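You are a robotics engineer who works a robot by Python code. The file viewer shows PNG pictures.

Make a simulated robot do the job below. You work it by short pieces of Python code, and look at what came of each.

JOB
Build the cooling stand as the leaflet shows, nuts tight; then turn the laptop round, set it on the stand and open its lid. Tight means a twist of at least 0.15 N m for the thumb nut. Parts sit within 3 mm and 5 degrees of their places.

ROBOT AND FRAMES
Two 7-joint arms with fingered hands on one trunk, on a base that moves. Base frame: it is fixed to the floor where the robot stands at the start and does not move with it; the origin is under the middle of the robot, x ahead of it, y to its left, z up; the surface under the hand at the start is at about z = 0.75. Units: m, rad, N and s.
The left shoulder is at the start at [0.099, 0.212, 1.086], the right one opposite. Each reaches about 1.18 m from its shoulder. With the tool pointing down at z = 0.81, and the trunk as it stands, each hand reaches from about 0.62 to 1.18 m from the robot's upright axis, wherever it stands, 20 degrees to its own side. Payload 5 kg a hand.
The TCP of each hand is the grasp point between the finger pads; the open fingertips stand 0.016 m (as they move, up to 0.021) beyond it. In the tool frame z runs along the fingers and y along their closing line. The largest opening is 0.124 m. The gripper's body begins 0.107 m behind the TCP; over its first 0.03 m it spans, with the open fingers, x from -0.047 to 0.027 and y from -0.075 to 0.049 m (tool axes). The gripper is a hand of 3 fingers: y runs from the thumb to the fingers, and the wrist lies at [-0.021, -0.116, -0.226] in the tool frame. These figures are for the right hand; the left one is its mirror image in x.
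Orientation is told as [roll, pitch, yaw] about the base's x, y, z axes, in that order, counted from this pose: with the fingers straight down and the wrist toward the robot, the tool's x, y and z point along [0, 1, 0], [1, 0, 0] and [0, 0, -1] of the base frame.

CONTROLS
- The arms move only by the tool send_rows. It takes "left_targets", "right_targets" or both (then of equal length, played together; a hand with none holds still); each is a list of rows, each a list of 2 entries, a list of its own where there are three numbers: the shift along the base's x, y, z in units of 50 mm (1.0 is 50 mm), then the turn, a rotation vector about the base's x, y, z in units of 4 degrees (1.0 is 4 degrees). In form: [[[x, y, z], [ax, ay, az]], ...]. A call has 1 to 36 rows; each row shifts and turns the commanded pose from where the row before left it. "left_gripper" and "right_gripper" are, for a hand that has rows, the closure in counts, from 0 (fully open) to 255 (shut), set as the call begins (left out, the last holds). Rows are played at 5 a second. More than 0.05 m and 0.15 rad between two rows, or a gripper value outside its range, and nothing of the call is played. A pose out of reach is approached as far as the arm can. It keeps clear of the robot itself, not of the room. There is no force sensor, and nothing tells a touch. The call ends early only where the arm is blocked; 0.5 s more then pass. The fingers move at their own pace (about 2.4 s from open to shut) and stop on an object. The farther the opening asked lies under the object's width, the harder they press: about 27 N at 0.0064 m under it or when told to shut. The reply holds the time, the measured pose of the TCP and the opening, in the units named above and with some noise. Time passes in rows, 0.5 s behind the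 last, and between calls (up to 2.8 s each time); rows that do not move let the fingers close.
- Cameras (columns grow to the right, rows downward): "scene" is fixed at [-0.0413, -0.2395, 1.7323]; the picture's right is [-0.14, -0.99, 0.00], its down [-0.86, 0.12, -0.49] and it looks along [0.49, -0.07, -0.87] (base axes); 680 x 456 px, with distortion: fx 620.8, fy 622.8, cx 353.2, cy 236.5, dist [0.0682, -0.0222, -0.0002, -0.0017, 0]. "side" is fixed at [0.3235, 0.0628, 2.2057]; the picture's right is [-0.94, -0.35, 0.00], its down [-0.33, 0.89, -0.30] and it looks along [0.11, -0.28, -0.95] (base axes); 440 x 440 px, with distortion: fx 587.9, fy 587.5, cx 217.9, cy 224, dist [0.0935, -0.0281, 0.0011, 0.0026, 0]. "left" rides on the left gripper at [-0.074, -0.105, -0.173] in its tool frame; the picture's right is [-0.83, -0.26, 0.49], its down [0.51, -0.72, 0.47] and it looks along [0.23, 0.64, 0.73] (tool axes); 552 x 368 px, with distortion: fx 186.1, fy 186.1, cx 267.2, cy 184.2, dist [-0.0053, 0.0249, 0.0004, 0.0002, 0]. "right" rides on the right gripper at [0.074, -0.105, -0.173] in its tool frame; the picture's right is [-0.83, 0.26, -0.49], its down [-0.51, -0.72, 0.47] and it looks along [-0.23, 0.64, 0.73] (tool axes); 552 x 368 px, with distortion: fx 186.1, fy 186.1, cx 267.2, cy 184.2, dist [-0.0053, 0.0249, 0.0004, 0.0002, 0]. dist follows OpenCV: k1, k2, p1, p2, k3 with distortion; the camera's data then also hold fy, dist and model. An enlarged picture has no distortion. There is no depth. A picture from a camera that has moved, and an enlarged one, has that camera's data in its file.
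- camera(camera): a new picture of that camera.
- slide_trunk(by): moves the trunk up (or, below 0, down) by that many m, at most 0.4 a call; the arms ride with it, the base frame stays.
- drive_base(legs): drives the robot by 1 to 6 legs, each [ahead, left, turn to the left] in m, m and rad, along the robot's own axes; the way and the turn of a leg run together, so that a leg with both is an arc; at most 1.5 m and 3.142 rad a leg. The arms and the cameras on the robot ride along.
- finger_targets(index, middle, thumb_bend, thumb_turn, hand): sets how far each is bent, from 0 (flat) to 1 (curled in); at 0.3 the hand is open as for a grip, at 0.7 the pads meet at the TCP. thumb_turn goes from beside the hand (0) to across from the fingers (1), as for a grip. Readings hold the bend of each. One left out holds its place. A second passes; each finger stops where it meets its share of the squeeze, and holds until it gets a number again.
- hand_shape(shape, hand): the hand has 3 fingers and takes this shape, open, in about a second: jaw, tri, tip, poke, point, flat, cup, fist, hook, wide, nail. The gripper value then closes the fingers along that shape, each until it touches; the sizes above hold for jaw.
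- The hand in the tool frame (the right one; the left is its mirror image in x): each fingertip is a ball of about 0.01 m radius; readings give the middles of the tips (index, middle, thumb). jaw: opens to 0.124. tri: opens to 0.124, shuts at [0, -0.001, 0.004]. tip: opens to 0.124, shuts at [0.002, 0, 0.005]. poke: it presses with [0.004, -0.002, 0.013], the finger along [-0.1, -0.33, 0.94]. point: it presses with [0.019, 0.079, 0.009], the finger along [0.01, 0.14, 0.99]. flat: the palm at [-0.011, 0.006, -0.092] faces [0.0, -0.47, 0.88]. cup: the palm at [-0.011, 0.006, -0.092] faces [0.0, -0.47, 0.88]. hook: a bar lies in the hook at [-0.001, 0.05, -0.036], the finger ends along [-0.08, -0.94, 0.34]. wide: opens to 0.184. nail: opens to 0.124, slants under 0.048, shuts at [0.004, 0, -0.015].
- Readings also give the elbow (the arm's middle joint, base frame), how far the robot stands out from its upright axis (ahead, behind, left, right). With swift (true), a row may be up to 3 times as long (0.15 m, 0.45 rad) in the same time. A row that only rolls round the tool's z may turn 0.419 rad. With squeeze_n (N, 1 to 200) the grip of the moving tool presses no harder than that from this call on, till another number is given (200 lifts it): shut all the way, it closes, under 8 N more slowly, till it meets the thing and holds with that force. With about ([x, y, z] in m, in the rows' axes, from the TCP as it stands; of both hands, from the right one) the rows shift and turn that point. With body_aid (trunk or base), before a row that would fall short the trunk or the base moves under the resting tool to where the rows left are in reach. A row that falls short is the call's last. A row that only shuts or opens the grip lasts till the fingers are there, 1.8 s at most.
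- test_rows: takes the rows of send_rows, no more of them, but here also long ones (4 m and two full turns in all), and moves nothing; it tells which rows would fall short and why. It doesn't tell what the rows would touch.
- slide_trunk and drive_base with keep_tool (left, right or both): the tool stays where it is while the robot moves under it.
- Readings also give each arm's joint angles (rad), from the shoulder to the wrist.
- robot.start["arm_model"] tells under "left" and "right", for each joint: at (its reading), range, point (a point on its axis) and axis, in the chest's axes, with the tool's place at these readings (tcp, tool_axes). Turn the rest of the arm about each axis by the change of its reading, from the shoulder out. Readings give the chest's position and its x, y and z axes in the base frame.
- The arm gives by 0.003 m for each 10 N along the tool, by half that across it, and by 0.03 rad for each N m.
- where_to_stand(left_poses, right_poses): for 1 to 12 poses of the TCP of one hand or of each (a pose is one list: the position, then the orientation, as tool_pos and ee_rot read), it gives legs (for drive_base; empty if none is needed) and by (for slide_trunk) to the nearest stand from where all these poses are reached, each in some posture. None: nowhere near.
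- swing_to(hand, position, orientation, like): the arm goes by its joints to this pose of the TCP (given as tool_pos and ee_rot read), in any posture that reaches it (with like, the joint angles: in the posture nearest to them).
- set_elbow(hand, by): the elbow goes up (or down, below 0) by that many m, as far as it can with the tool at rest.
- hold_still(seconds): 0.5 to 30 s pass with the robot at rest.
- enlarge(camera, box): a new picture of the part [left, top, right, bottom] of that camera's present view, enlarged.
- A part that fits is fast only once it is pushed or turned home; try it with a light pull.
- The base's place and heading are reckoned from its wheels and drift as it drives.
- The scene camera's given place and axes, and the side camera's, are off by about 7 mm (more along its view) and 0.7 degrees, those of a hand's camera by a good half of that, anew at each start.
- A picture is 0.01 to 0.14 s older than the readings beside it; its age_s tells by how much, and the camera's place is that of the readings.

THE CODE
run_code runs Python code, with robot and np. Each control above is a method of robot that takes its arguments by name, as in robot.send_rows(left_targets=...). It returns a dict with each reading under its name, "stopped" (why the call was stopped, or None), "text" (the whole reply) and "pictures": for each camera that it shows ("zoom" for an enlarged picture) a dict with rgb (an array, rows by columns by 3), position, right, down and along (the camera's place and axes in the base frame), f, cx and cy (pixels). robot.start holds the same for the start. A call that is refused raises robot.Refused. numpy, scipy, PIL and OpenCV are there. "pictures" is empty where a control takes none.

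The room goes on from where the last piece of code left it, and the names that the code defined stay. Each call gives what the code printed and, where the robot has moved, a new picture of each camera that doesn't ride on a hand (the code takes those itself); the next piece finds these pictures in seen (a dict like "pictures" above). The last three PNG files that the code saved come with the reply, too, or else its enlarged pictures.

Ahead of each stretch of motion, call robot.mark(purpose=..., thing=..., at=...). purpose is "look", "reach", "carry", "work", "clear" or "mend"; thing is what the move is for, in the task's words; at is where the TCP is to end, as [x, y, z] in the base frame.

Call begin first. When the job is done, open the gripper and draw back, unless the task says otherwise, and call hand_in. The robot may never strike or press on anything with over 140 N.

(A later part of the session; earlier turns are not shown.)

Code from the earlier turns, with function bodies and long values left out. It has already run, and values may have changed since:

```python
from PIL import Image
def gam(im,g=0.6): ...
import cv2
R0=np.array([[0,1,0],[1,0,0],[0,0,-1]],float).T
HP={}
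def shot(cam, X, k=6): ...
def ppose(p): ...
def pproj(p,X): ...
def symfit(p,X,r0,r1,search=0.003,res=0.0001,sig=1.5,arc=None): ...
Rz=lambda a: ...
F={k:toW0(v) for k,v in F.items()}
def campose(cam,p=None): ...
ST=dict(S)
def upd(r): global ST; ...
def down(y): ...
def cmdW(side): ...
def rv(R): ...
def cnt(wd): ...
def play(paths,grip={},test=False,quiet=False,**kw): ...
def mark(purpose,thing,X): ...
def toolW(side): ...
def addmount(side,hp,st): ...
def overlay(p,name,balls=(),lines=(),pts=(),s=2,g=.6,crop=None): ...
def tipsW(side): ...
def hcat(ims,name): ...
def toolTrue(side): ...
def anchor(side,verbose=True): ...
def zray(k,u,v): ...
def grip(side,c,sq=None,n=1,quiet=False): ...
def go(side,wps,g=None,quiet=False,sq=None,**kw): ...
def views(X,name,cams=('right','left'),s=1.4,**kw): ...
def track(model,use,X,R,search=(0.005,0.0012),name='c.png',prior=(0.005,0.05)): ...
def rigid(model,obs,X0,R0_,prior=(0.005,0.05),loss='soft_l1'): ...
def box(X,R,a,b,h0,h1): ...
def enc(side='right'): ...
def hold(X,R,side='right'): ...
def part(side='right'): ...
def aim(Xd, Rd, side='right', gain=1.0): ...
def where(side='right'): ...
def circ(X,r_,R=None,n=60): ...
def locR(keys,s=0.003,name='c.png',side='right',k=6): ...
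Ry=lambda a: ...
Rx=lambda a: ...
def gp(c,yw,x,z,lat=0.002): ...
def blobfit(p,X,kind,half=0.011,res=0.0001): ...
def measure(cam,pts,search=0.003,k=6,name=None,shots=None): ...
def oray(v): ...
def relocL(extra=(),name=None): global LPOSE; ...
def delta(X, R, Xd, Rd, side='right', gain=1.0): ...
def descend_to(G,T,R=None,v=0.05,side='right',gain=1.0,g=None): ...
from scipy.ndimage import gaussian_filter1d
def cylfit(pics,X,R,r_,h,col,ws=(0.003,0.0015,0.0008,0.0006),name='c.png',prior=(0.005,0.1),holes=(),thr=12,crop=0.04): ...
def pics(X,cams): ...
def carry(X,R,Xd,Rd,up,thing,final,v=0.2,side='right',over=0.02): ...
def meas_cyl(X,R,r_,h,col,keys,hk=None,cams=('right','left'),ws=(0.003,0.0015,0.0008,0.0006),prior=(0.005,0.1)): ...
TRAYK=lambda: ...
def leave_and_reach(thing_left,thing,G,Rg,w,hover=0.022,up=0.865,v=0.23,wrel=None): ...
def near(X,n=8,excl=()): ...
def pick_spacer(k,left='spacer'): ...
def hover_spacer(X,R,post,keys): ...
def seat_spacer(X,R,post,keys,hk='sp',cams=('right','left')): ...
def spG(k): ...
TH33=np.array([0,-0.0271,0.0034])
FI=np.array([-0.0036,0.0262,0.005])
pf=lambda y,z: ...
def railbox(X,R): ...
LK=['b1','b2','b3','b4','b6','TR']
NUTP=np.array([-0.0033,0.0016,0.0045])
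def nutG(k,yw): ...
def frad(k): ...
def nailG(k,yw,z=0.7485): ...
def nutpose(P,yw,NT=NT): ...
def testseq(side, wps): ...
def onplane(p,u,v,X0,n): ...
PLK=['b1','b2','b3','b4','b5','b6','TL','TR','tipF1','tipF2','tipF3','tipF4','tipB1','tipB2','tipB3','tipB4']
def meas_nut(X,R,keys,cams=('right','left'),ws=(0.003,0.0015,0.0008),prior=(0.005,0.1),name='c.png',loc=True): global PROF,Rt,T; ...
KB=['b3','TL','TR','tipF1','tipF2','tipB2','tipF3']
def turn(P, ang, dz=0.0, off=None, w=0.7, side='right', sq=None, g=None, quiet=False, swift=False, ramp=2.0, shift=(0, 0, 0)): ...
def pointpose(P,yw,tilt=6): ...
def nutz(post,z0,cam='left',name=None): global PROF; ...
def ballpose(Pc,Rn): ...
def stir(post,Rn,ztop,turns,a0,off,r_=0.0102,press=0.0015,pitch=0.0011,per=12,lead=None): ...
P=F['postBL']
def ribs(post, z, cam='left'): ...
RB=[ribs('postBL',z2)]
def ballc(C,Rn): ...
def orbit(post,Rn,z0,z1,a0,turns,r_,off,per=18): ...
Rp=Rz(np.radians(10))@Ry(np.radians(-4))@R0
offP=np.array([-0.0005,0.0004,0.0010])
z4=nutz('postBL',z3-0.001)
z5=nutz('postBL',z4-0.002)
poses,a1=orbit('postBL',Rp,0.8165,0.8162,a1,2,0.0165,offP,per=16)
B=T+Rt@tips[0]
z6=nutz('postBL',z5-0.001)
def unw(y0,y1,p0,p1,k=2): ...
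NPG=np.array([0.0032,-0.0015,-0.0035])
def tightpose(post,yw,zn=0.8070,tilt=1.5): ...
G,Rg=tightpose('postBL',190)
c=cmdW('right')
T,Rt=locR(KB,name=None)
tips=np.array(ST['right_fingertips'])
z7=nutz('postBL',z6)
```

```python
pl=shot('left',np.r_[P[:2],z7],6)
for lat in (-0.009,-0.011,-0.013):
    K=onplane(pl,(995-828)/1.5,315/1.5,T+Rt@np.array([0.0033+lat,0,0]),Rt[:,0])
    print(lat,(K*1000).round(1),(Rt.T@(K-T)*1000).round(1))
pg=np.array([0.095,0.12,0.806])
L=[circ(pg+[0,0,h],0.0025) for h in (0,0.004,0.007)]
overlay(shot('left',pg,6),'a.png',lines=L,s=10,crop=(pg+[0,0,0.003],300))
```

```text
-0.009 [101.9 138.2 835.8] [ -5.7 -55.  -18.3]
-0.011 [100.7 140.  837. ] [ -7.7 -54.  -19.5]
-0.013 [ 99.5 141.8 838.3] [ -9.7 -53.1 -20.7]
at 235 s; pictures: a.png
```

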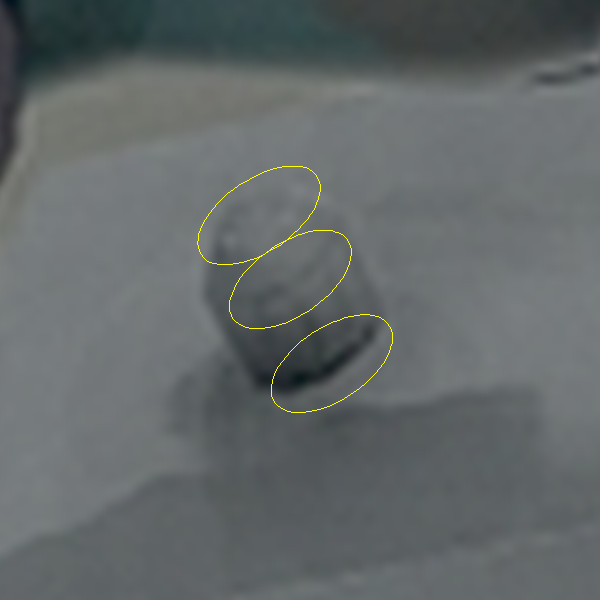

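```python
anchor('right')
G,Rg=tightpose('postBL',157,zn=0.8070,tilt=1.0)
mark('reach','thumb nut',G)
go('right',[(G+[0,0,0.008],Rg,0.004),(G,Rg)],v=0.05,w=0.6)
relocL();T,Rt=locR(PLK,name=None);tips=np.array(ST['right_fingertips']);print((T+tips@Rt.T)*1000,G*1000)
views(np.r_[P[:2],z7],'a.png',cams=('right','left'),s=1.5,balls=[(T+Rt@tips[i],0.009) for i in (0,2)])
```

```text
anchor right [ 48.24 123.   819.11] [  -0.38   -1.75 -169.96] shift [0.36 0.11 3.57] [0.33 0.31 0.03]
t 237.5
right W [ 46.8 124.6 803.6] rpy [  0.2  -0.8 157.3] err [-3.   1.1  0.1] [-0.27 -0.1   0.3 ] w 0.0357 q [1.691, 0.237, -1.667, 1.18, 2.019, -1.491, -1.876]
left [-0.03 -0.14  0.23 -0.14 -0.04 -0.01] {'b1': 0.03, 'b2': 0.04, 'b3': 0.05, 'b4': 0.06, 'b6': 0.1, 'TR': 0.02}
locR ['b1', 'b2', 'TL', 'TR', 'tipF1', 'tipF2', 'tipF3', 'tipF4'] true-enc [ 1.15 -1.58  1.06  1.9  -0.12 -0.56]
  true [ 48.98 123.69 802.87] [  0.02  -0.71 157.28] true-cmd [-0.83  0.12 -0.65] [-0.13 -0.26  0.28]
[[ 22.4037 130.1623 818.2087]
 [ 58.3337 134.1043 860.1164]
 [ 74.0505 109.5103 819.1234]] [ 49.8123 123.5665 803.5267]
at 237 s; pictures: scene, side, a.png
```

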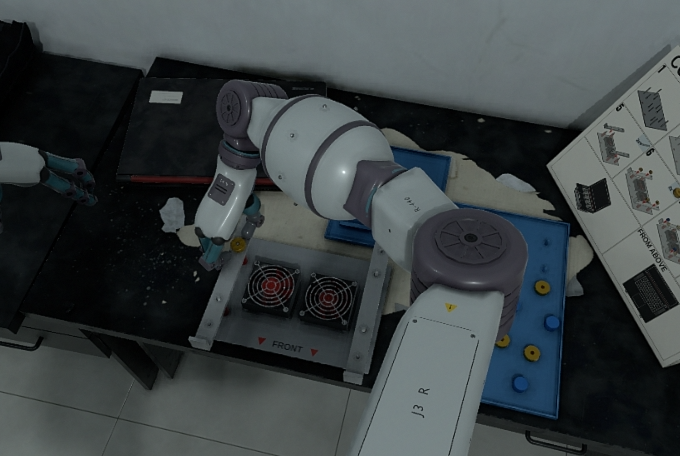

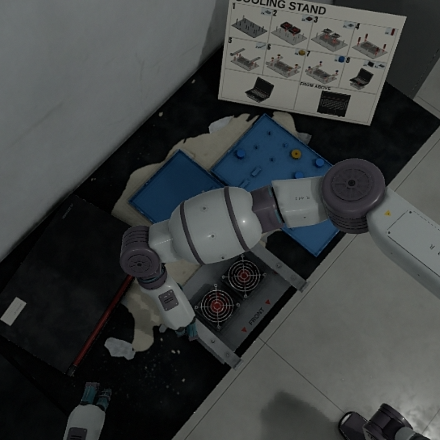

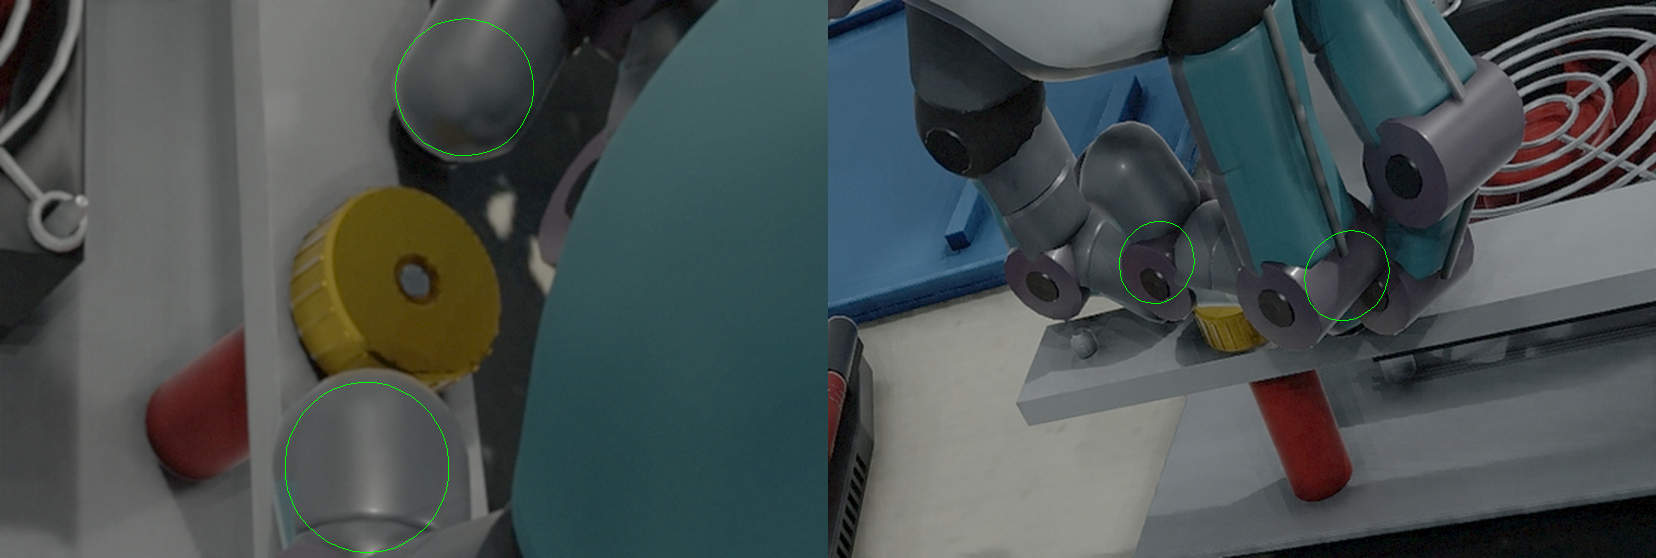

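```python
c=cmdW('right')
mark('work','thumb nut',c[0])
play({'right':[(c[0]+[0.0008,0,0],c[1])]*4},grip={'right':255},squeeze_n=14)
print(ST['right_fingertips'],ST['right_bend'])
def nutstate(post,z,keys=PLK,tag=''):
    global T,Rt
    T,Rt=locR(keys,name=None);tips=np.array(ST['right_fingertips'])
    print('  balls',((T+tips[[0,2]]@Rt.T)*1000).round(1).tolist(),'tool',(tips[[0,2]]*1000).round(1).tolist(),'w',ST['right_grip_width'])
    X=np.r_[F[post][:2],z];p=shot('right',X-[0,0,0.004],6)
    hz=measure('right',{'n':X},0.0015,shots=[p])['n'];o,d=oray(hz)
    # height on the post axis
    A=np.c_[d[:2]];t=np.linalg.lstsq(A,(X-o)[:2],rcond=None)[0][0];Q=o+t*d
    print('  hole on axis',(Q*1000).round(2))
    return overlay(p,None,s=3,crop=(X-[0,0,0.004],300),g=.55),Q[2]
IM=[]
im,z=nutstate('postBL',0.8167);IM.append(im)
off=(T-cmdW('right')[0])*[0.5,0.5,0]
turn(F['postBL'],-70,dz=-0.0002,off=off,w=0.6)
im,z=nutstate('postBL',z);IM.append(im)
hcat(IM,'a.png')
```

```text
t 239.4
right W [ 48.5 124.5 804.5] rpy [  0.2  -0.8 157.2] err [-2.2  0.9  1. ] [-0.27 -0.1   0.24] w 0.0179 q [1.691, 0.236, -1.667, 1.176, 2.019, -1.491, -1.878]
[[0.0049, 0.0177, -0.0147], [-0.0134, -0.0054, -0.0672], [0.003, -0.0209, -0.0166]] [0.73, 0.98, 0.5, 1.0]
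locR ['b1', 'b2', 'TL', 'TR', 'tipF2', 'tipF3', 'tipF4'] true-enc [ 0.29 -1.86  0.57  1.36  0.34  0.03]
  true [ 50.16 123.82 802.79] [  0.01  -0.64 157.23] true-cmd [-0.45  0.25 -0.73] [-0.15 -0.33  0.23]
  balls [[32.1, 126.1, 817.7], [68.4, 112.9, 819.2]] tool [[4.9, 17.7, -14.7], [3.0, -20.9, -16.6]] w 0.0179
  hole on axis [ 50.03 120.03 816.98]
t 242.4
right W [ 51.9 121.3 807.4] rpy [ 0.2 -0.8 87.2] err [-1.9  0.5  4.1] [-0.21  0.19  0.17] w 0.0174 q [1.723, 0.522, -1.754, 1.607, 1.703, -0.688, -0.595]
locR ['b1', 'b2', 'b3', 'b4', 'b5', 'b6', 'TL', 'tipF2', 'tipB1'] true-enc [-0.39 -0.75  0.12  0.72 -0.14  0.06]
  true [ 53.64 121.27 805.81] [ 0.1  -0.78 87.14] true-cmd [-0.18  0.49  2.48] [-0.21  0.11  0.14]
  balls [[49.6, 139.0, 820.8], [50.9, 100.7, 822.9]] tool [[4.9, 17.7, -14.7], [1.7, -20.4, -17.4]] w 0.0174
  hole on axis [ 49.98 120.02 817.06]
at 242 s; pictures: scene, side, a.png
```

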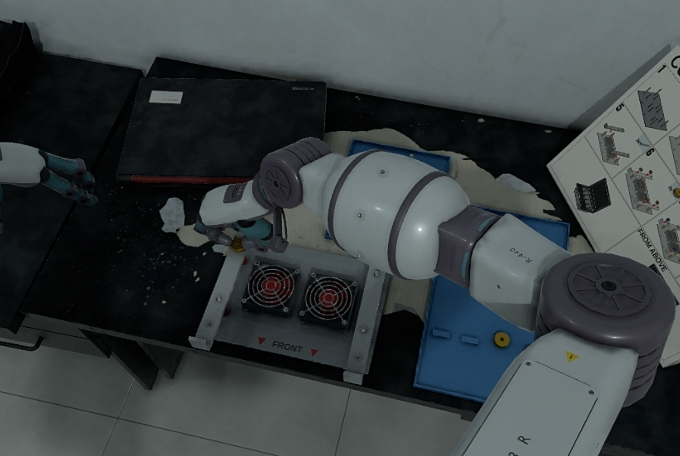

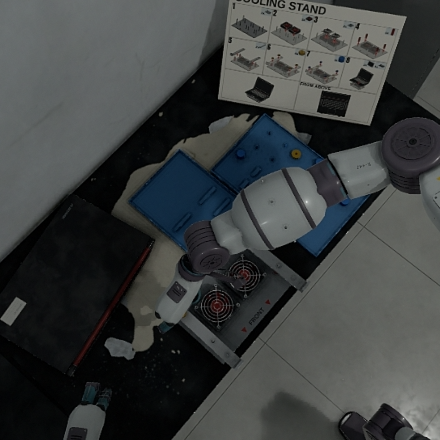

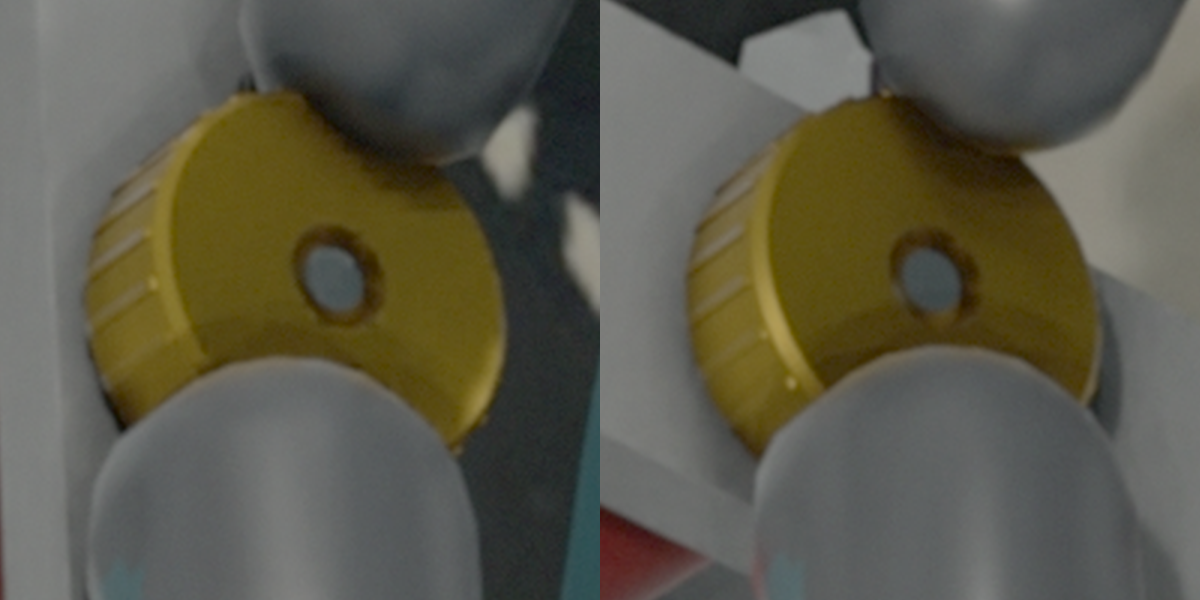

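```python
def unwrap(p,X,span=70):
    o=ppose(p)[0];am=np.arctan2(*(o-X)[1::-1]);a=am+np.radians(np.linspace(span,-span,560));zz=np.linspace(-0.0005,-0.0095,60)
    Pw=np.array([[X+[0.0125*np.cos(q),0.0125*np.sin(q),h] for q in a] for h in zz]).reshape(-1,3)
    uv=pproj(p,Pw).reshape(60,560,2).astype(np.float32)
    return cv2.remap(np.asarray(p['rgb']),uv[...,0],uv[...,1],cv2.INTER_CUBIC),np.degrees(am)
def parallax(p,X):
    a=symfit(p,X,0.0031,0.0036,0.0012,sig=1.5);b=symfit(p,X-[0,0,0.0005],0.0017,0.0023,0.0012,sig=1.5)
    zs=[]
    for v in (a,b):
        o,d=oray(v);t=np.linalg.lstsq(np.c_[d[:2]],(X-o)[:2],rcond=None)[0][0];zs.append((o+t*d)[2])
    return zs[0],zs[1]
UW=[]
def nutstate(post,z,keys=PLK,left=False):
    global T,Rt
    T,Rt=locR(keys,name=None);tips=np.array(ST['right_fingertips'])
    print('  balls',((T+tips[[0,2]]@Rt.T)*1000).round(1).tolist(),'tool',(tips[[0,2]]*1000).round(1).tolist(),'w',ST['right_grip_width'])
    X=np.r_[F[post][:2],z];p=shot('right',X-[0,0,0.004],6)
    zh,zt=parallax(p,X);print('  right: hole %.2f tip %.2f above tip %.2f'%(zh*1000,zt*1000,(zh-zt)*1000))
    u,am=unwrap(p,np.r_[X[:2],zh]);UW.append(u);print('  view azimuth %.1f'%am)
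    if left:
        relocL();zl=nutz(post,z);q=shot('left',X-[0,0,0.004],6);zh2,zt2=parallax(q,X);print('  left: hole %.2f tip %.2f above tip %.2f'%(zh2*1000,zt2*1000,(zh2-zt2)*1000))
    Image.fromarray(gam(np.vstack(UW[-6:]),0.5)).resize((1120,120*len(UW[-6:])),Image.LANCZOS).save('b.png')
    return overlay(p,None,s=3,crop=(X-[0,0,0.004],300),g=.55),zh
im,z=nutstate('postBL',0.8168);IM=[im]
c=cmdW('right')
mark('work','thumb nut',c[0])
turn(F['postBL'],-80,dz=-0.003,off=(T-c[0])*[0.5,0.5,0],w=0.6,sq=8)
im,z=nutstate('postBL',0.8166,left=True);IM.append(im)
hcat(IM,'a.png')
```

```text
locR ['b1', 'b2', 'b3', 'b4', 'b5', 'b6', 'TL', 'tipF2', 'tipB1'] true-enc [-0.39 -0.75  0.13  0.79 -0.19  0.11]
  true [ 53.64 121.27 805.82] [ 0.1  -0.78 87.14] true-cmd [-0.18  0.49  2.49] [-0.21  0.11  0.14]
  balls [[49.6, 139.0, 820.8], [50.9, 100.7, 822.9]] tool [[4.9, 17.7, -14.7], [1.7, -20.4, -17.4]] w 0.0174
  right: hole 817.08 tip 816.63 above tip 0.45
  view azimuth -125.3
t 245.5
right W [ 50.7 116.7 804.6] rpy [ 0.5 -0.7  7. ] err [-1.   0.4  4.3] [0.5  0.33 0.01] w 0.0179 q [1.513, 0.485, -1.59, 1.883, 0.459, -1.326, 1.417]
locR ['b1', 'b2', 'b3', 'b4', 'b5', 'b6', 'tipF2', 'tipB2', 'tipB3', 'tipB4'] true-enc [ 1.03 -0.41 -0.93 -0.2  -0.6  -1.47]
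  true [ 51.36 117.02 803.37] [ 0.46 -0.84  6.97] true-cmd [-0.37  0.75  3.04] [ 0.44  0.21 -0.03]
  balls [[68.1, 123.9, 818.4], [29.1, 117.3, 820.5]] tool [[4.9, 17.7, -14.7], [3.1, -21.8, -17.4]] w 0.0179
  right: hole 816.75 tip 816.29 above tip 0.46
  view azimuth 154.9
left [-0.1  -0.08  0.04  0.02  0.02 -0.04] {'b1': 0.03, 'b2': 0.03, 'b3': 0.03, 'b4': 0.06, 'b6': 0.11, 'TR': 0.02}
cyl top [ 50.29 120.01 816.64] bottom [ 50.29 120.01 806.64] tilt [-0.  0.] n [43] med 0.06 dr 0.02 sd [0.1  0.03 0.05] [0.06 0.06]
  left: hole 816.60 tip 816.21 above tip 0.39
at 246 s; pictures: scene, side, b.png, a.png
```

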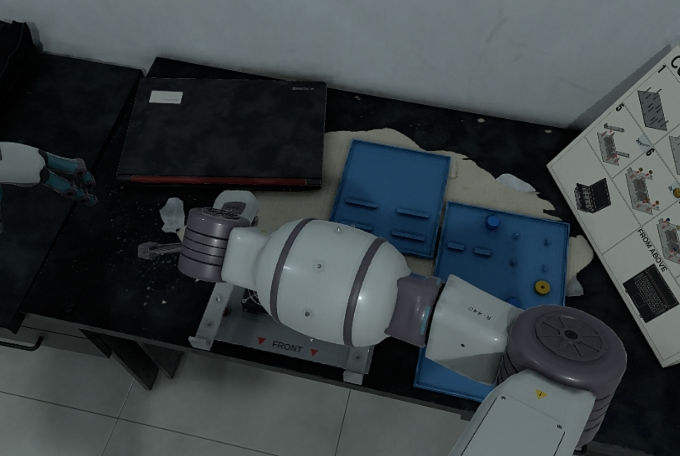

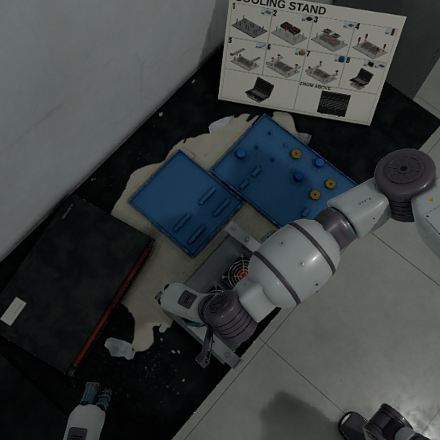

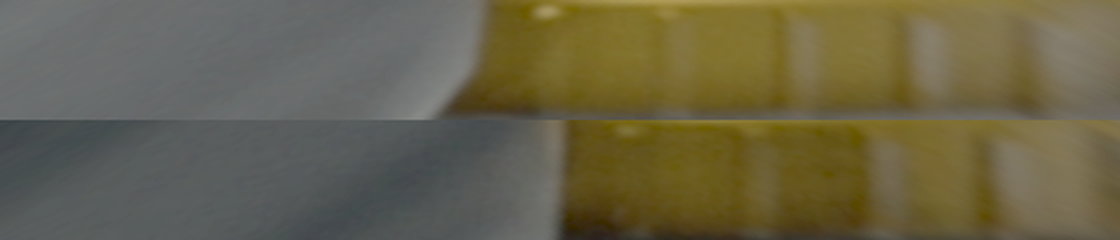

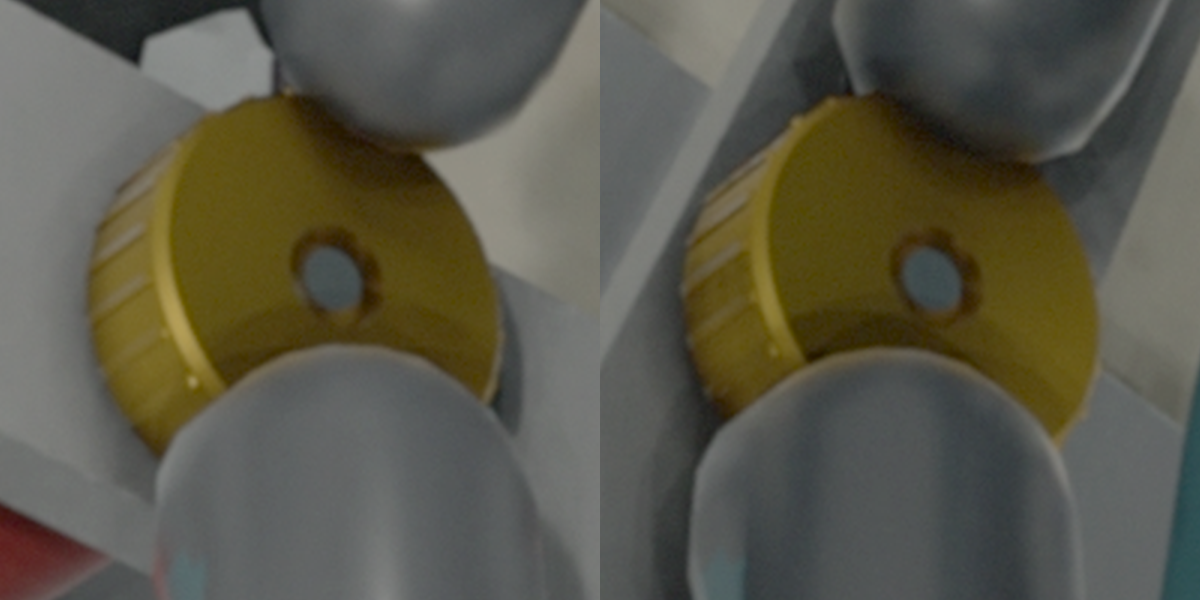

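```python
c=cmdW('right')
mark('clear','thumb nut',c[0]+[0,0,0.035])
grip('right',cnt(0.036),quiet=True)
go('right',[(c[0]+[0,0,0.02],c[1],0.015),(np.array([0.051,0.119,0.840]),down(np.radians(45)))],v=0.12,w=0.72,quiet=True)
r=upd(robot.hand_shape(shape='tip',hand='right'))
Rg=down(np.radians(122));G=np.array([0.05,0.12,0.8198])-Rg@np.array([0.002,0,0])
mark('reach','thumb nut',G)
go('right',[(G+[0,0,0.016],Rg)],v=0.12,w=0.72,g=cnt(0.036))
print(ST['right_fingertips'],ST['right_bend'])
T,Rt=locR(PLK,name=None);tips=np.array(ST['right_fingertips']);print((T+tips@Rt.T)*1000)
views(np.r_[P[:2],0.8166],'a.png',cams=('right','left'),s=1.5,k=4,balls=[(T+Rt@tips[i],0.009) for i in (0,2)])
```

```text
t 252.8
right W [ 48.  119.3 837.2] rpy [  0.1   0.1 122.4] err [-3.7 -1.7  1.4] [-0.12  0.04  0.4 ] w 0.0353 q [1.698, 0.417, -1.625, 1.426, 1.977, -1.133, -1.302]
[[0.0006, 0.0283, 0.0053], [-0.0122, -0.0043, -0.0573], [0.0004, -0.0291, 0.0037]] [0.57, 0.93, 0.59, 1.0]
locR ['b1', 'b2', 'b3', 'b4', 'b5', 'b6', 'TL', 'TR', 'tipB2'] true-enc [ 0.6  -2.34 -0.14  3.27  0.95 -2.2 ]
  true [ 50.06 120.28 836.26] [ -0.01  -0.05 122.25] true-cmd [-1.63 -0.78  0.46] [0.05 0.02 0.25]
[[ 34.4515 143.8998 830.9904]
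 [ 62.6963 123.1073 893.5624]
 [ 65.2539  95.4624 832.5377]]
at 253 s; pictures: scene, side, a.png
```

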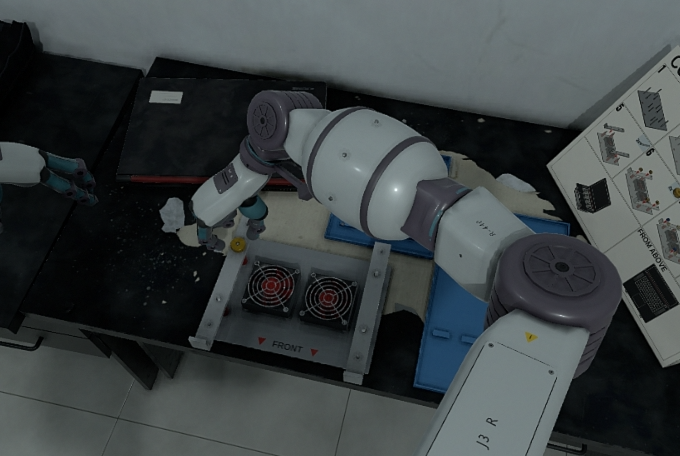

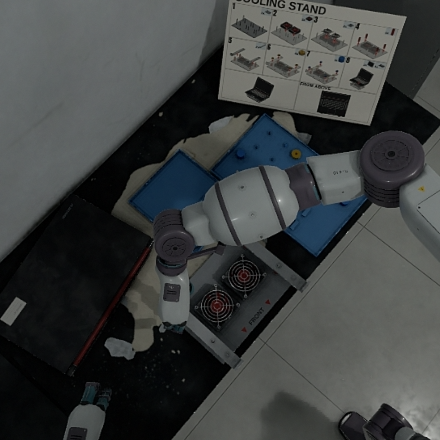

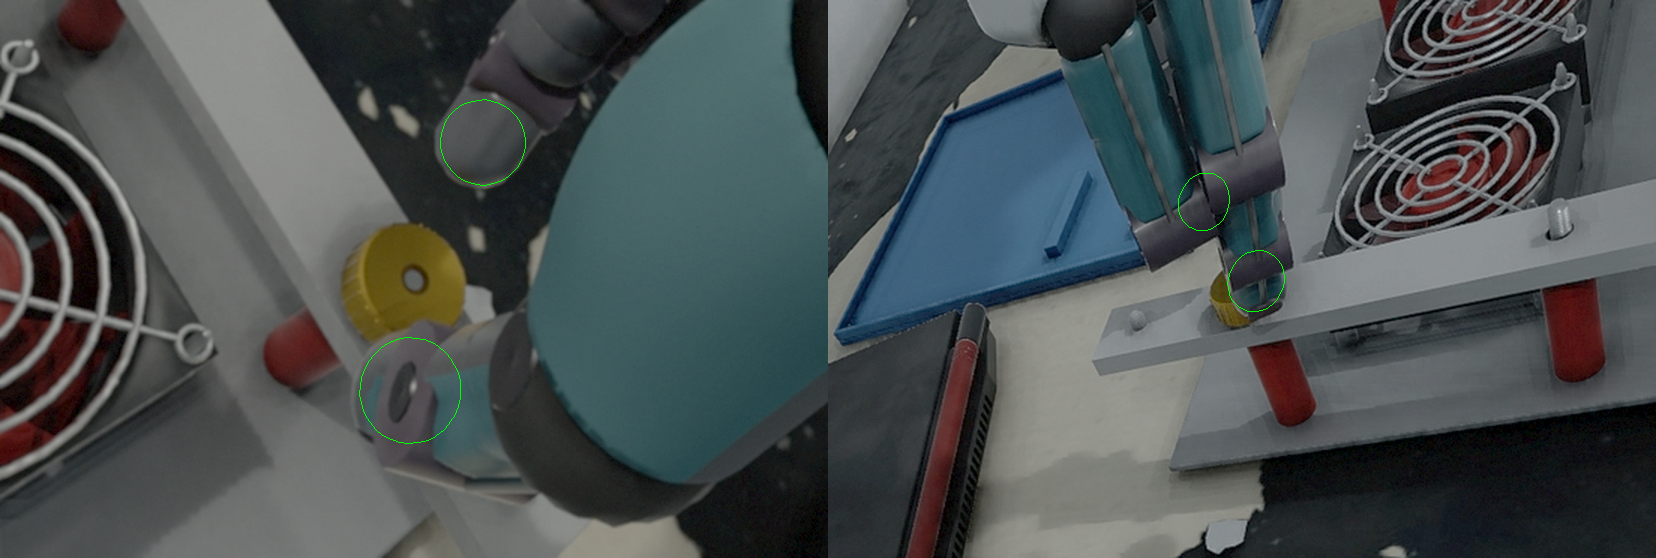

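```python
anchor('right')
TPG=np.array([0.0008,-0.0004,0.0047])  # middle of the two balls, tip shape
def tippose(post,yw,zb=0.8148,tilt=1.5):
    Rn=Rz(np.radians(yw))@Ry(np.radians(-tilt))@R0
    return np.r_[F[post][:2],zb]-Rn@TPG,Rn
G,Rg=tippose('postBL',116)
mark('reach','thumb nut',G)
go('right',[(G,Rg)],v=0.05,w=0.4,quiet=True)
mark('work','thumb nut',G)
grip('right',255,sq=22,n=3)
UW=[];im,z=nutstate('postBL',0.8166);IM=[im];hcat(IM,'a.png');e0=enc()
```

```text
anchor right [ 50.06 120.28 836.26] [ -0.01  -0.05 122.25] shift [-1.63 -0.78  0.46] [0.05 0.02 0.25]
t 255.1
right W [ 50.3 120.9 820.3] rpy [  0.3  -1.2 115.6] err [-0.3  0.3  0.8] [-0.34  0.12 -0.35] w 0.0223 q [1.679, 0.44, -1.637, 1.442, 1.969, -1.042, -1.227]
[[0.0013, 0.0185, 0.0057], [-0.0132, -0.0035, -0.0621], [-0.0003, -0.0219, 0.0035]] [0.63, 0.96, 0.63, 1.0]
locR ['b1', 'b2', 'b4', 'b5', 'b6', 'TL', 'tipF1', 'tipB2'] true-enc [-0.05 -2.28 -1.01  1.51 -0.58 -1.06]
  true [ 50.84 120.64 819.24] [  0.13  -1.25 115.63] true-cmd [ 0.24  0.03 -0.27] [-0.28  0.01 -0.37]
  balls [[41.6, 136.9, 813.9], [60.5, 101.1, 815.3]] tool [[1.3, 18.5, 5.7], [-0.3, -21.9, 3.5]] w 0.0223
  right: hole 816.94 tip 816.43 above tip 0.51
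  view azimuth -97.1
enc err [0.29 2.31 0.74] [-0.36  0.04 -0.3 ]
at 255 s; pictures: scene, side, b.png, a.png
```

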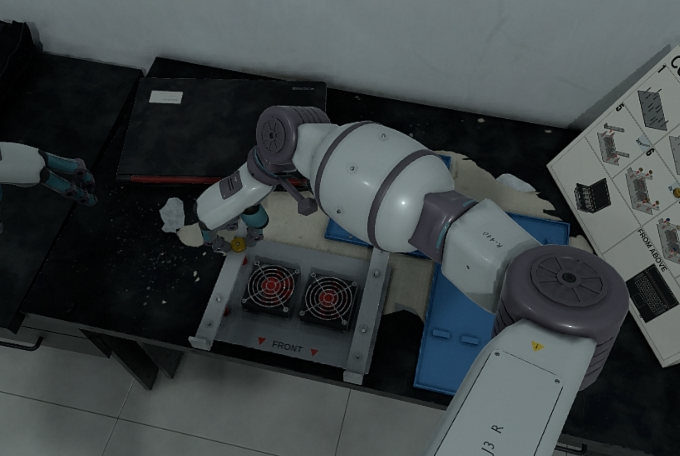

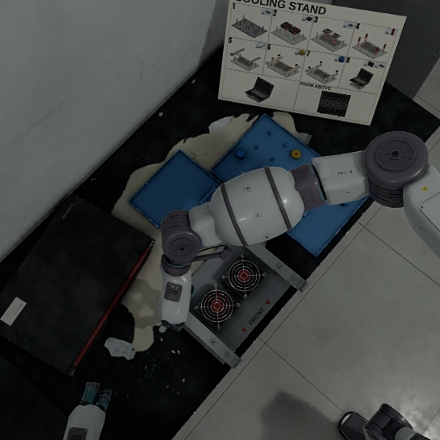

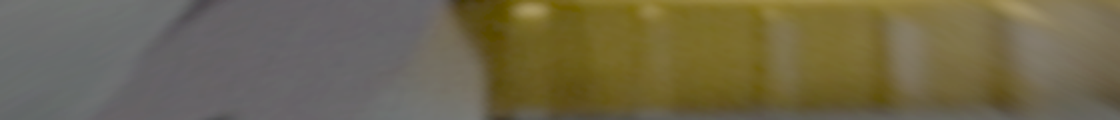

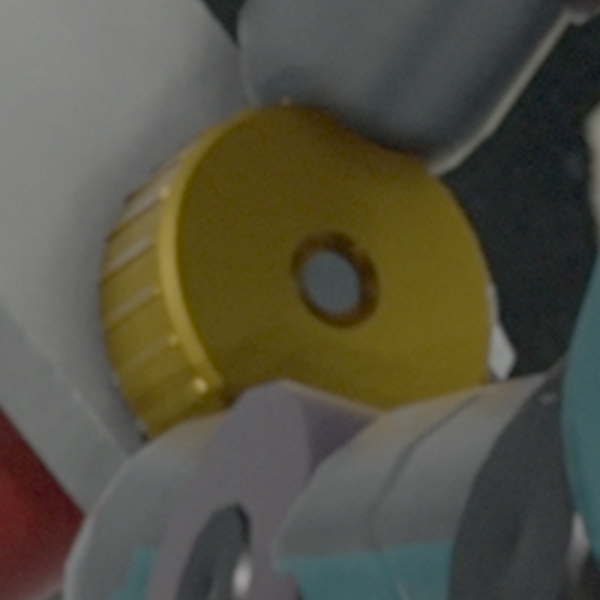

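```python
def ribphase(u,am):
    g=u[15:50].astype(float).mean(0);s=g[:,2]-0.0*g[:,0];s=s-gaussian_filter1d(s,30)
    a=am+np.linspace(70,-70,560);m=(a<am-2)&(a>am-52)
    z=(s[m]*np.hanning(m.sum())*np.exp(1j*np.radians(a[m])*24)).sum()
    return (np.degrees(np.angle(z))/24)%15
_ns=nutstate
def nutstate(post,z,keys=PLK,left=False):
    im,zh=_ns(post,z,keys,left)
    X=np.r_[F[post][:2],zh];o=campose('right',HP['right'])[0];am=np.degrees(np.arctan2(*(o-X)[1::-1]))
    print('  rib phase %.1f'%ribphase(UW[-1],am));return im,zh
print('start phase',ribphase(UW[0],-97.1))
for st in (12,12):
    turn(F['postBL'],-st,w=0.35,quiet=True)
    im,z=nutstate('postBL',0.8166);IM.append(im)
hcat(IM,'a.png')
```

```text
start phase 9.265351766355835
locR ['b1', 'b2', 'b4', 'b5', 'b6', 'TL', 'tipB2', 'tipB3'] true-enc [ 0.94 -2.61 -0.31  1.98 -0.25  3.27]
  true [ 50.73 120.65 819.21] [  0.36  -1.24 104.07] true-cmd [ 0.02  0.18 -0.3 ] [-0.34  0.29  0.08]
  balls [[43.6, 136.8, 814.3], [57.3, 100.1, 815.6]] tool [[2.9, 17.3, 5.3], [-1.4, -21.6, 3.1]] w 0.0183
  right: hole 816.89 tip 816.36 above tip 0.53
  view azimuth -108.5
  rib phase 9.1
locR ['b1', 'b2', 'b3', 'b4', 'b5', 'b6', 'TL', 'tipF2', 'tipF3'] true-enc [ 0.14 -1.12 -0.13  1.23  0.85  0.23]
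  true [ 50.42 120.72 818.48] [ 0.32 -1.09 92.  ] true-cmd [-0.37  0.41 -1.03] [-0.42  0.31  0.01]
  balls [[46.1, 138.4, 813.5], [52.3, 101.2, 815.4]] tool [[3.7, 17.7, 5.3], [-1.2, -19.6, 2.7]] w 0.019
  right: hole 816.94 tip 816.47 above tip 0.47
  view azimuth -120.9
  rib phase 9.0
at 258 s; pictures: scene, side, b.png, a.png
```

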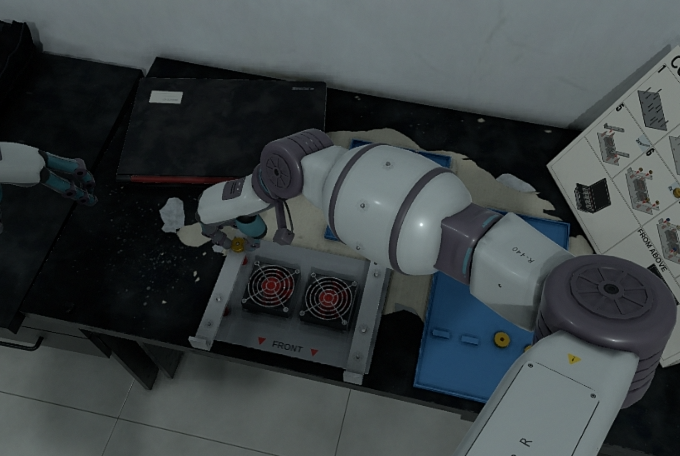

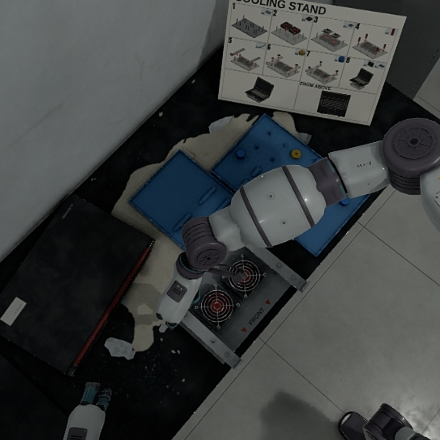

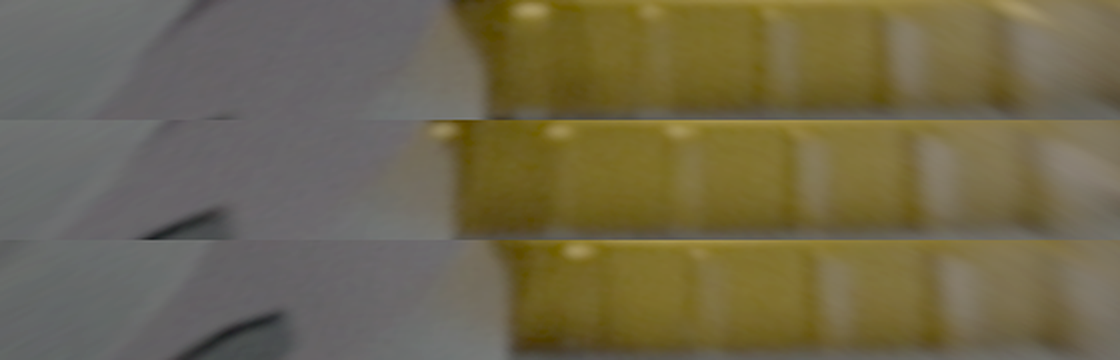

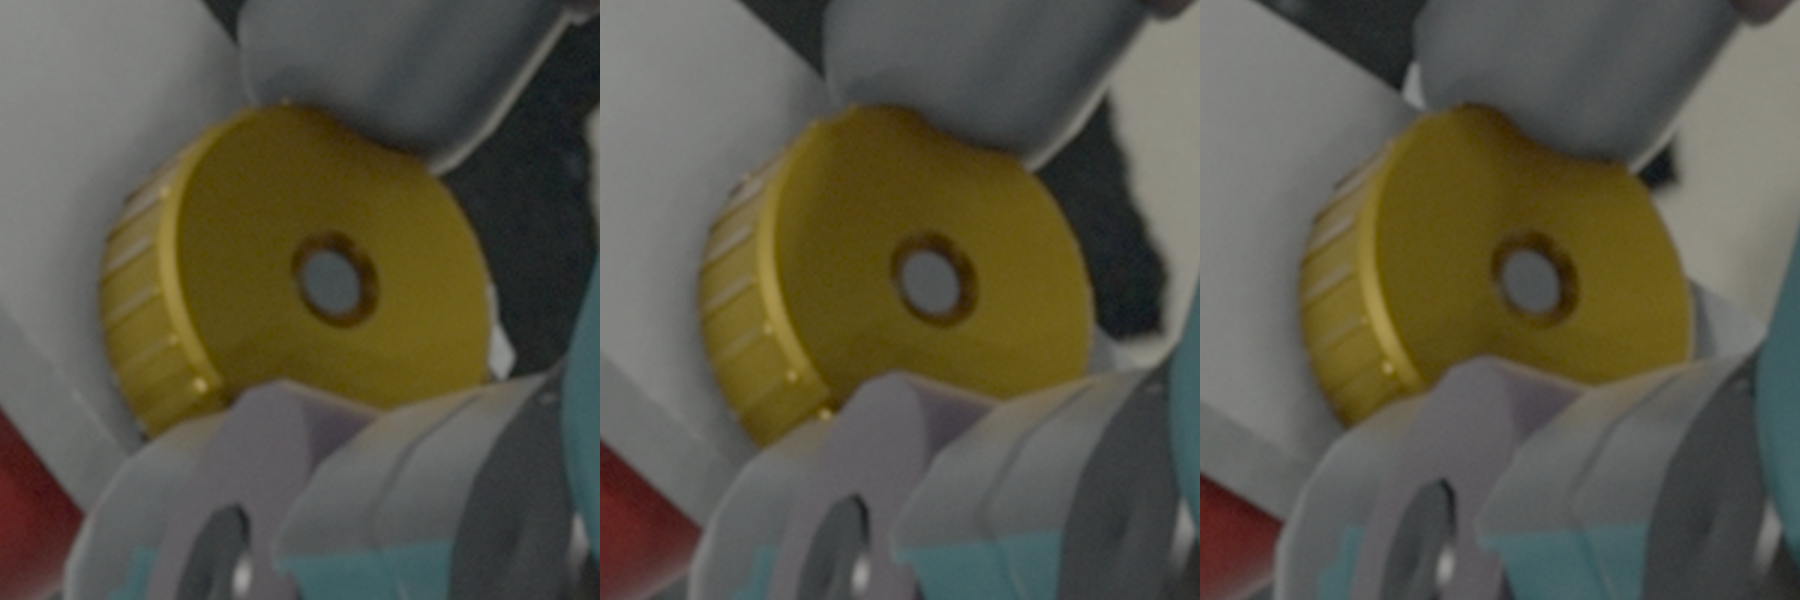

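```python
Ta,Ra=T.copy(),Rt.copy();qa=ST['right_joint angles']
mark('clear','thumb nut',cmdW('right')[0])
grip('right',cnt(0.036))
im,z=nutstate('postBL',0.8166)
print('spring-back deg',np.degrees(rv(Rt@Ra.T)).round(3),'mm',((T-Ta)*1000).round(2),qa,ST['right_joint angles'])
```

```text
t 259.5
right W [ 50.  120.8 820. ] rpy [ 0.3 -1.1 91.9] err [-0.8  0.5  0.5] [-0.45  0.28 -0.07] w 0.036 q [1.712, 0.524, -1.71, 1.602, 1.765, -0.756, -0.712]
[[0.0012, 0.0266, 0.005], [-0.0117, -0.0043, -0.0595], [0.0003, -0.0294, 0.0035]] [0.58, 0.94, 0.58, 1.0]
locR ['b1', 'b2', 'b3', 'b4', 'b5', 'b6', 'TL', 'tipF2'] true-enc [ 0.   -1.18  0.02  1.28  0.44  0.18]
  true [ 50.32 120.65 818.8 ] [ 0.26 -1.11 91.92] true-cmd [-0.47  0.33 -0.71] [-0.4   0.25 -0.08]
  balls [[48.2, 147.3, 814.3], [51.0, 91.3, 814.7]] tool [[1.2, 26.6, 5.0], [0.3, -29.4, 3.5]] w 0.036
  right: hole 817.09 tip 816.49 above tip 0.60
  view azimuth -121.1
  rib phase 8.8
spring-back deg [ 0.02  -0.06  -0.083] mm [-0.1  -0.08  0.32] [1.712, 0.524, -1.71, 1.6, 1.766, -0.757, -0.714] [1.712, 0.524, -1.71, 1.602, 1.765, -0.756, -0.712]
at 259 s; pictures: scene, side, b.png
```

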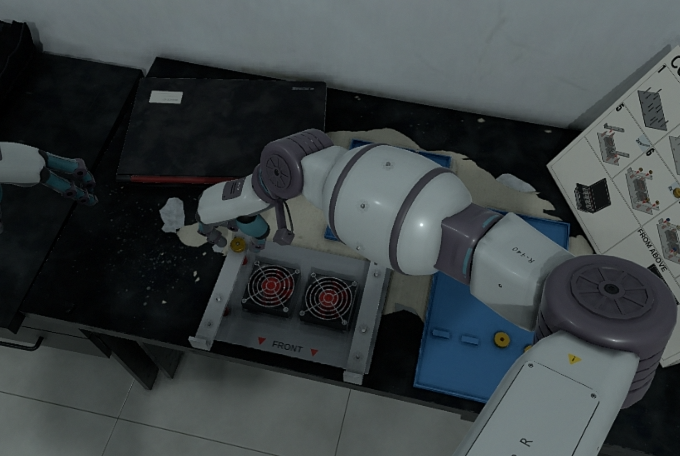

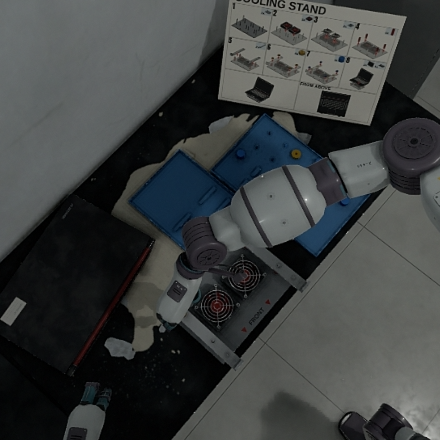

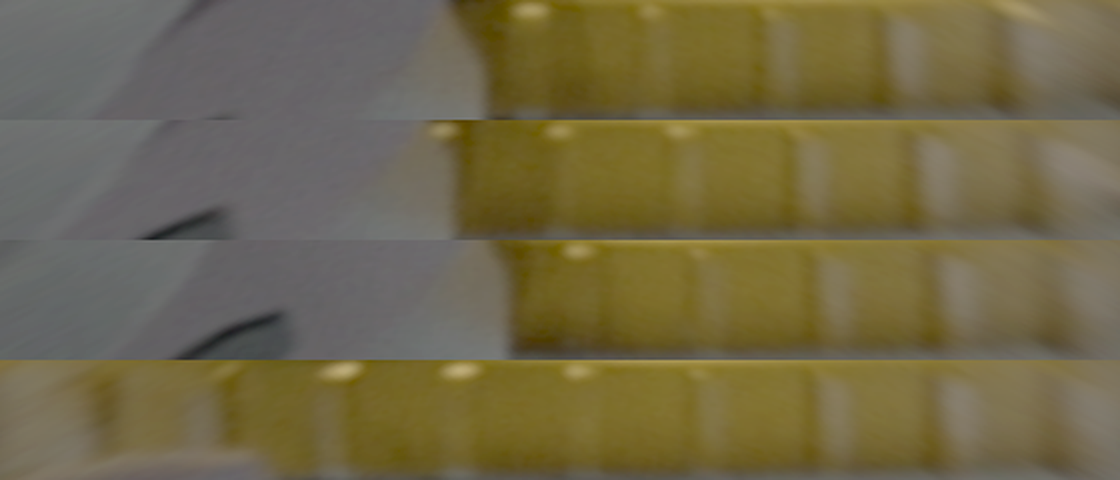

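```python
mark('work','thumb nut',cmdW('right')[0])
grip('right',255,sq=27,n=3)
e0=enc()
turn(F['postBL'],-34,w=0.74,ramp=1.0)
print(ST['right_fingertips'],ST['right_bend'])
im,z=nutstate('postBL',0.8166);hcat([im],'a.png')
Ta,Ra=T.copy(),Rt.copy();qa=ST['right_joint angles']
```

```text
t 261.4
right W [ 48.6 121.2 819.8] rpy [ 0.2 -1.  91.7] err [-2.2  0.8  0.3] [-0.51  0.22 -0.25] w 0.0175 q [1.712, 0.525, -1.712, 1.604, 1.763, -0.752, -0.709]
[[0.0032, 0.0162, 0.0051], [-0.0121, -0.0045, -0.0692], [-0.0004, -0.0205, 0.003]] [0.65, 0.99, 0.63, 1.0]
enc err [-1.11  1.16 -0.9 ] [-0.48  0.28 -0.12]
t 263.0
right W [ 49.2 122.9 820.9] rpy [ 0.2 -1.5 58.1] err [-1.6  3.1  1.4] [0.1  0.22 0.12] w 0.0136 q [1.74, 0.572, -1.787, 1.799, 1.023, -0.653, 0.435]
[[0.0025, 0.0116, 0.0031], [-0.0115, -0.0031, -0.0715], [-0.003, -0.0179, 0.0031]] [0.69, 1.0, 0.64, 1.0]
locR ['b1', 'b2', 'b3', 'b4', 'b5', 'b6', 'TL'] true-enc [-0.11 -0.99 -0.14 -1.6  -0.97 -3.58]
  true [ 49.95 121.77 820.97] [ 0.08 -1.33 57.95] true-cmd [-0.88  1.95  1.46] [-0.1   0.15 -0.05]
  balls [[54.0, 133.0, 818.1], [43.0, 105.1, 817.4]] tool [[2.5, 11.6, 3.1], [-3.0, -17.9, 3.1]] w 0.0136
  right: hole 817.87 tip 817.40 above tip 0.47
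  view azimuth -155.8
  rib phase 10.5
at 263 s; pictures: scene, side, b.png, a.png
```

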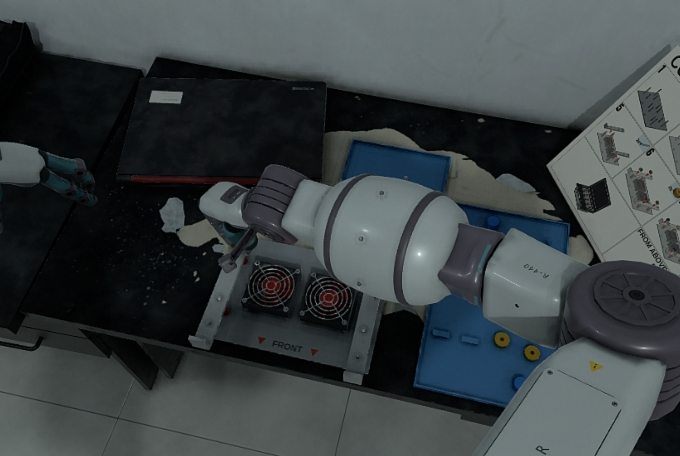

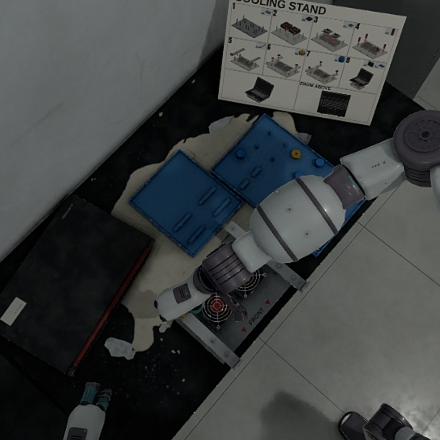

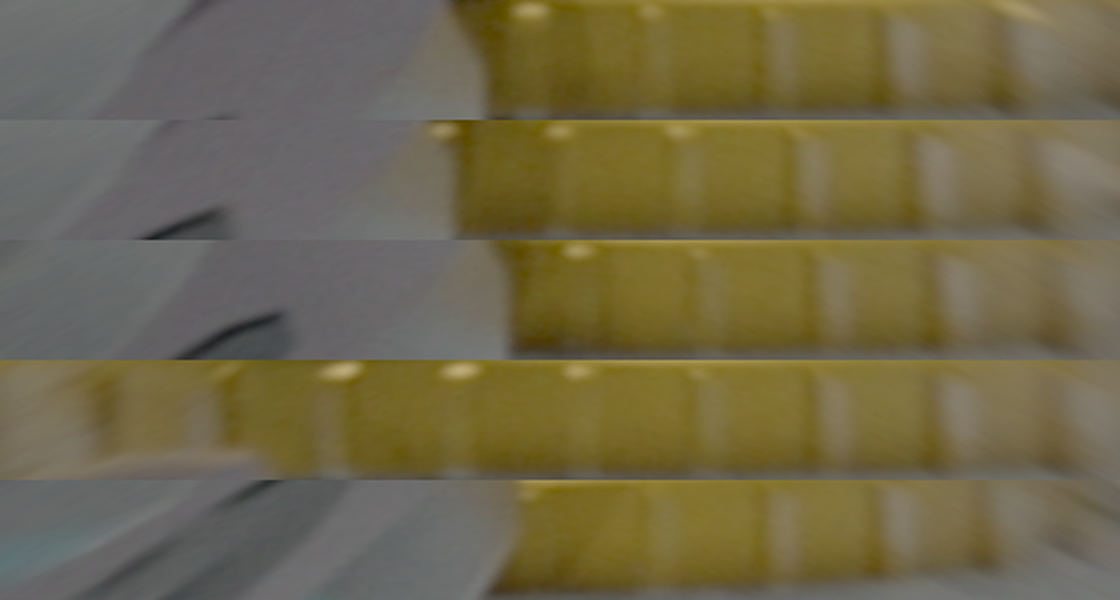

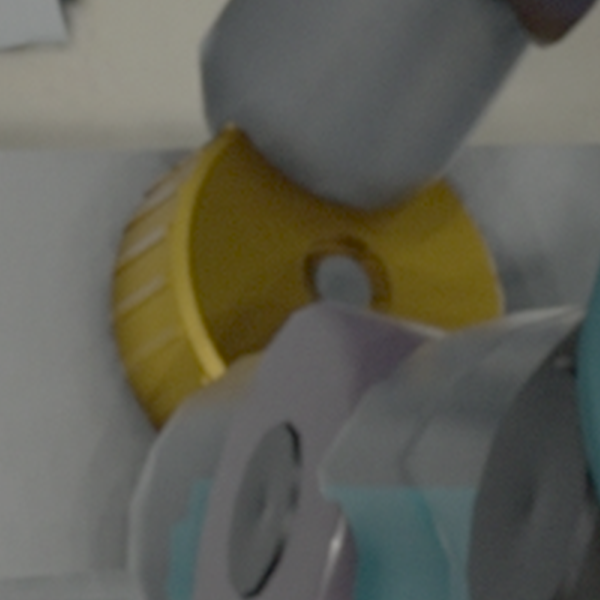

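```python
mark('clear','thumb nut',cmdW('right')[0]+[0,0,0.03])
grip('right',cnt(0.036))
im,z=nutstate('postBL',0.8166)
print('spring-back deg',np.degrees(rv(Rt@Ra.T)).round(3),'mm',((T-Ta)*1000).round(2),qa,ST['right_joint angles'])
relocL()
m=measure('left',{k:F[k] for k in ['TL','TR','postFL','postFR','postBR']+['tipF%d'%i for i in (1,2,3,4)]+['tipB%d'%i for i in (3,4)]},0.002,name='c.png')
for k,v in m.items(): print(k,((v['W']-F[k])*1000).round(2))
hcat([im],'a.png');print(LK)
```

```text
t 264.6
right W [ 49.6 120.5 819.5] rpy [ 0.2 -1.2 57.9] err [-1.2  0.6  0. ] [-0.14  0.37 -0.11] w 0.036 q [1.738, 0.572, -1.785, 1.798, 1.021, -0.658, 0.436]
[[0.0018, 0.0275, 0.0053], [-0.0127, -0.0054, -0.058], [0.0003, -0.0293, 0.004]] [0.58, 0.94, 0.59, 1.0]
locR ['b1', 'b2', 'b3', 'b4', 'b5', 'b6', 'TL'] true-enc [-0.94 -0.61  1.35 -1.3  -0.94 -2.53]
  true [ 50.35 120.41 819.36] [ 0.02 -1.09 57.82] true-cmd [-0.47  0.59 -0.14] [-0.34  0.23 -0.18]
  balls [[63.5, 144.7, 814.6], [34.5, 95.8, 814.8]] tool [[1.8, 27.5, 5.3], [0.3, -29.3, 4.0]] w 0.036
  right: hole 818.00 tip 817.43 above tip 0.57
  view azimuth -155.5
  rib phase 10.4
spring-back deg [-0.235  0.079 -0.124] mm [ 0.4  -1.35 -1.6 ] [1.74, 0.572, -1.787, 1.799, 1.023, -0.653, 0.435] [1.738, 0.572, -1.785, 1.798, 1.021, -0.658, 0.436]
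left [ 0.16  0.29  0.13 -0.   -0.02 -0.35] {'b1': 0.02, 'b2': 0.02, 'b3': 0.08, 'b4': 0.1, 'b6': 0.04, 'TR': 0.05}
TL [ 1.71 -2.06  0.  ]
TR [ 0.05 -0.01 -0.  ]
postFL [ 0.96 -0.01  0.  ]
postBR [-0.17 -0.48  0.  ]
tipF1 [0.65 0.05 0.  ]
tipF2 [0.37 0.04 0.  ]
tipF3 [-0.22  0.45  0.  ]
tipF4 [ 0.06 -0.38  0.  ]
tipB3 [ 0.17 -0.39  0.  ]
tipB4 [-0.46 -0.04  0.  ]
['b1', 'b2', 'b3', 'b4', 'b6', 'TR']
at 265 s; pictures: scene, side, b.png, c.png, a.png
```

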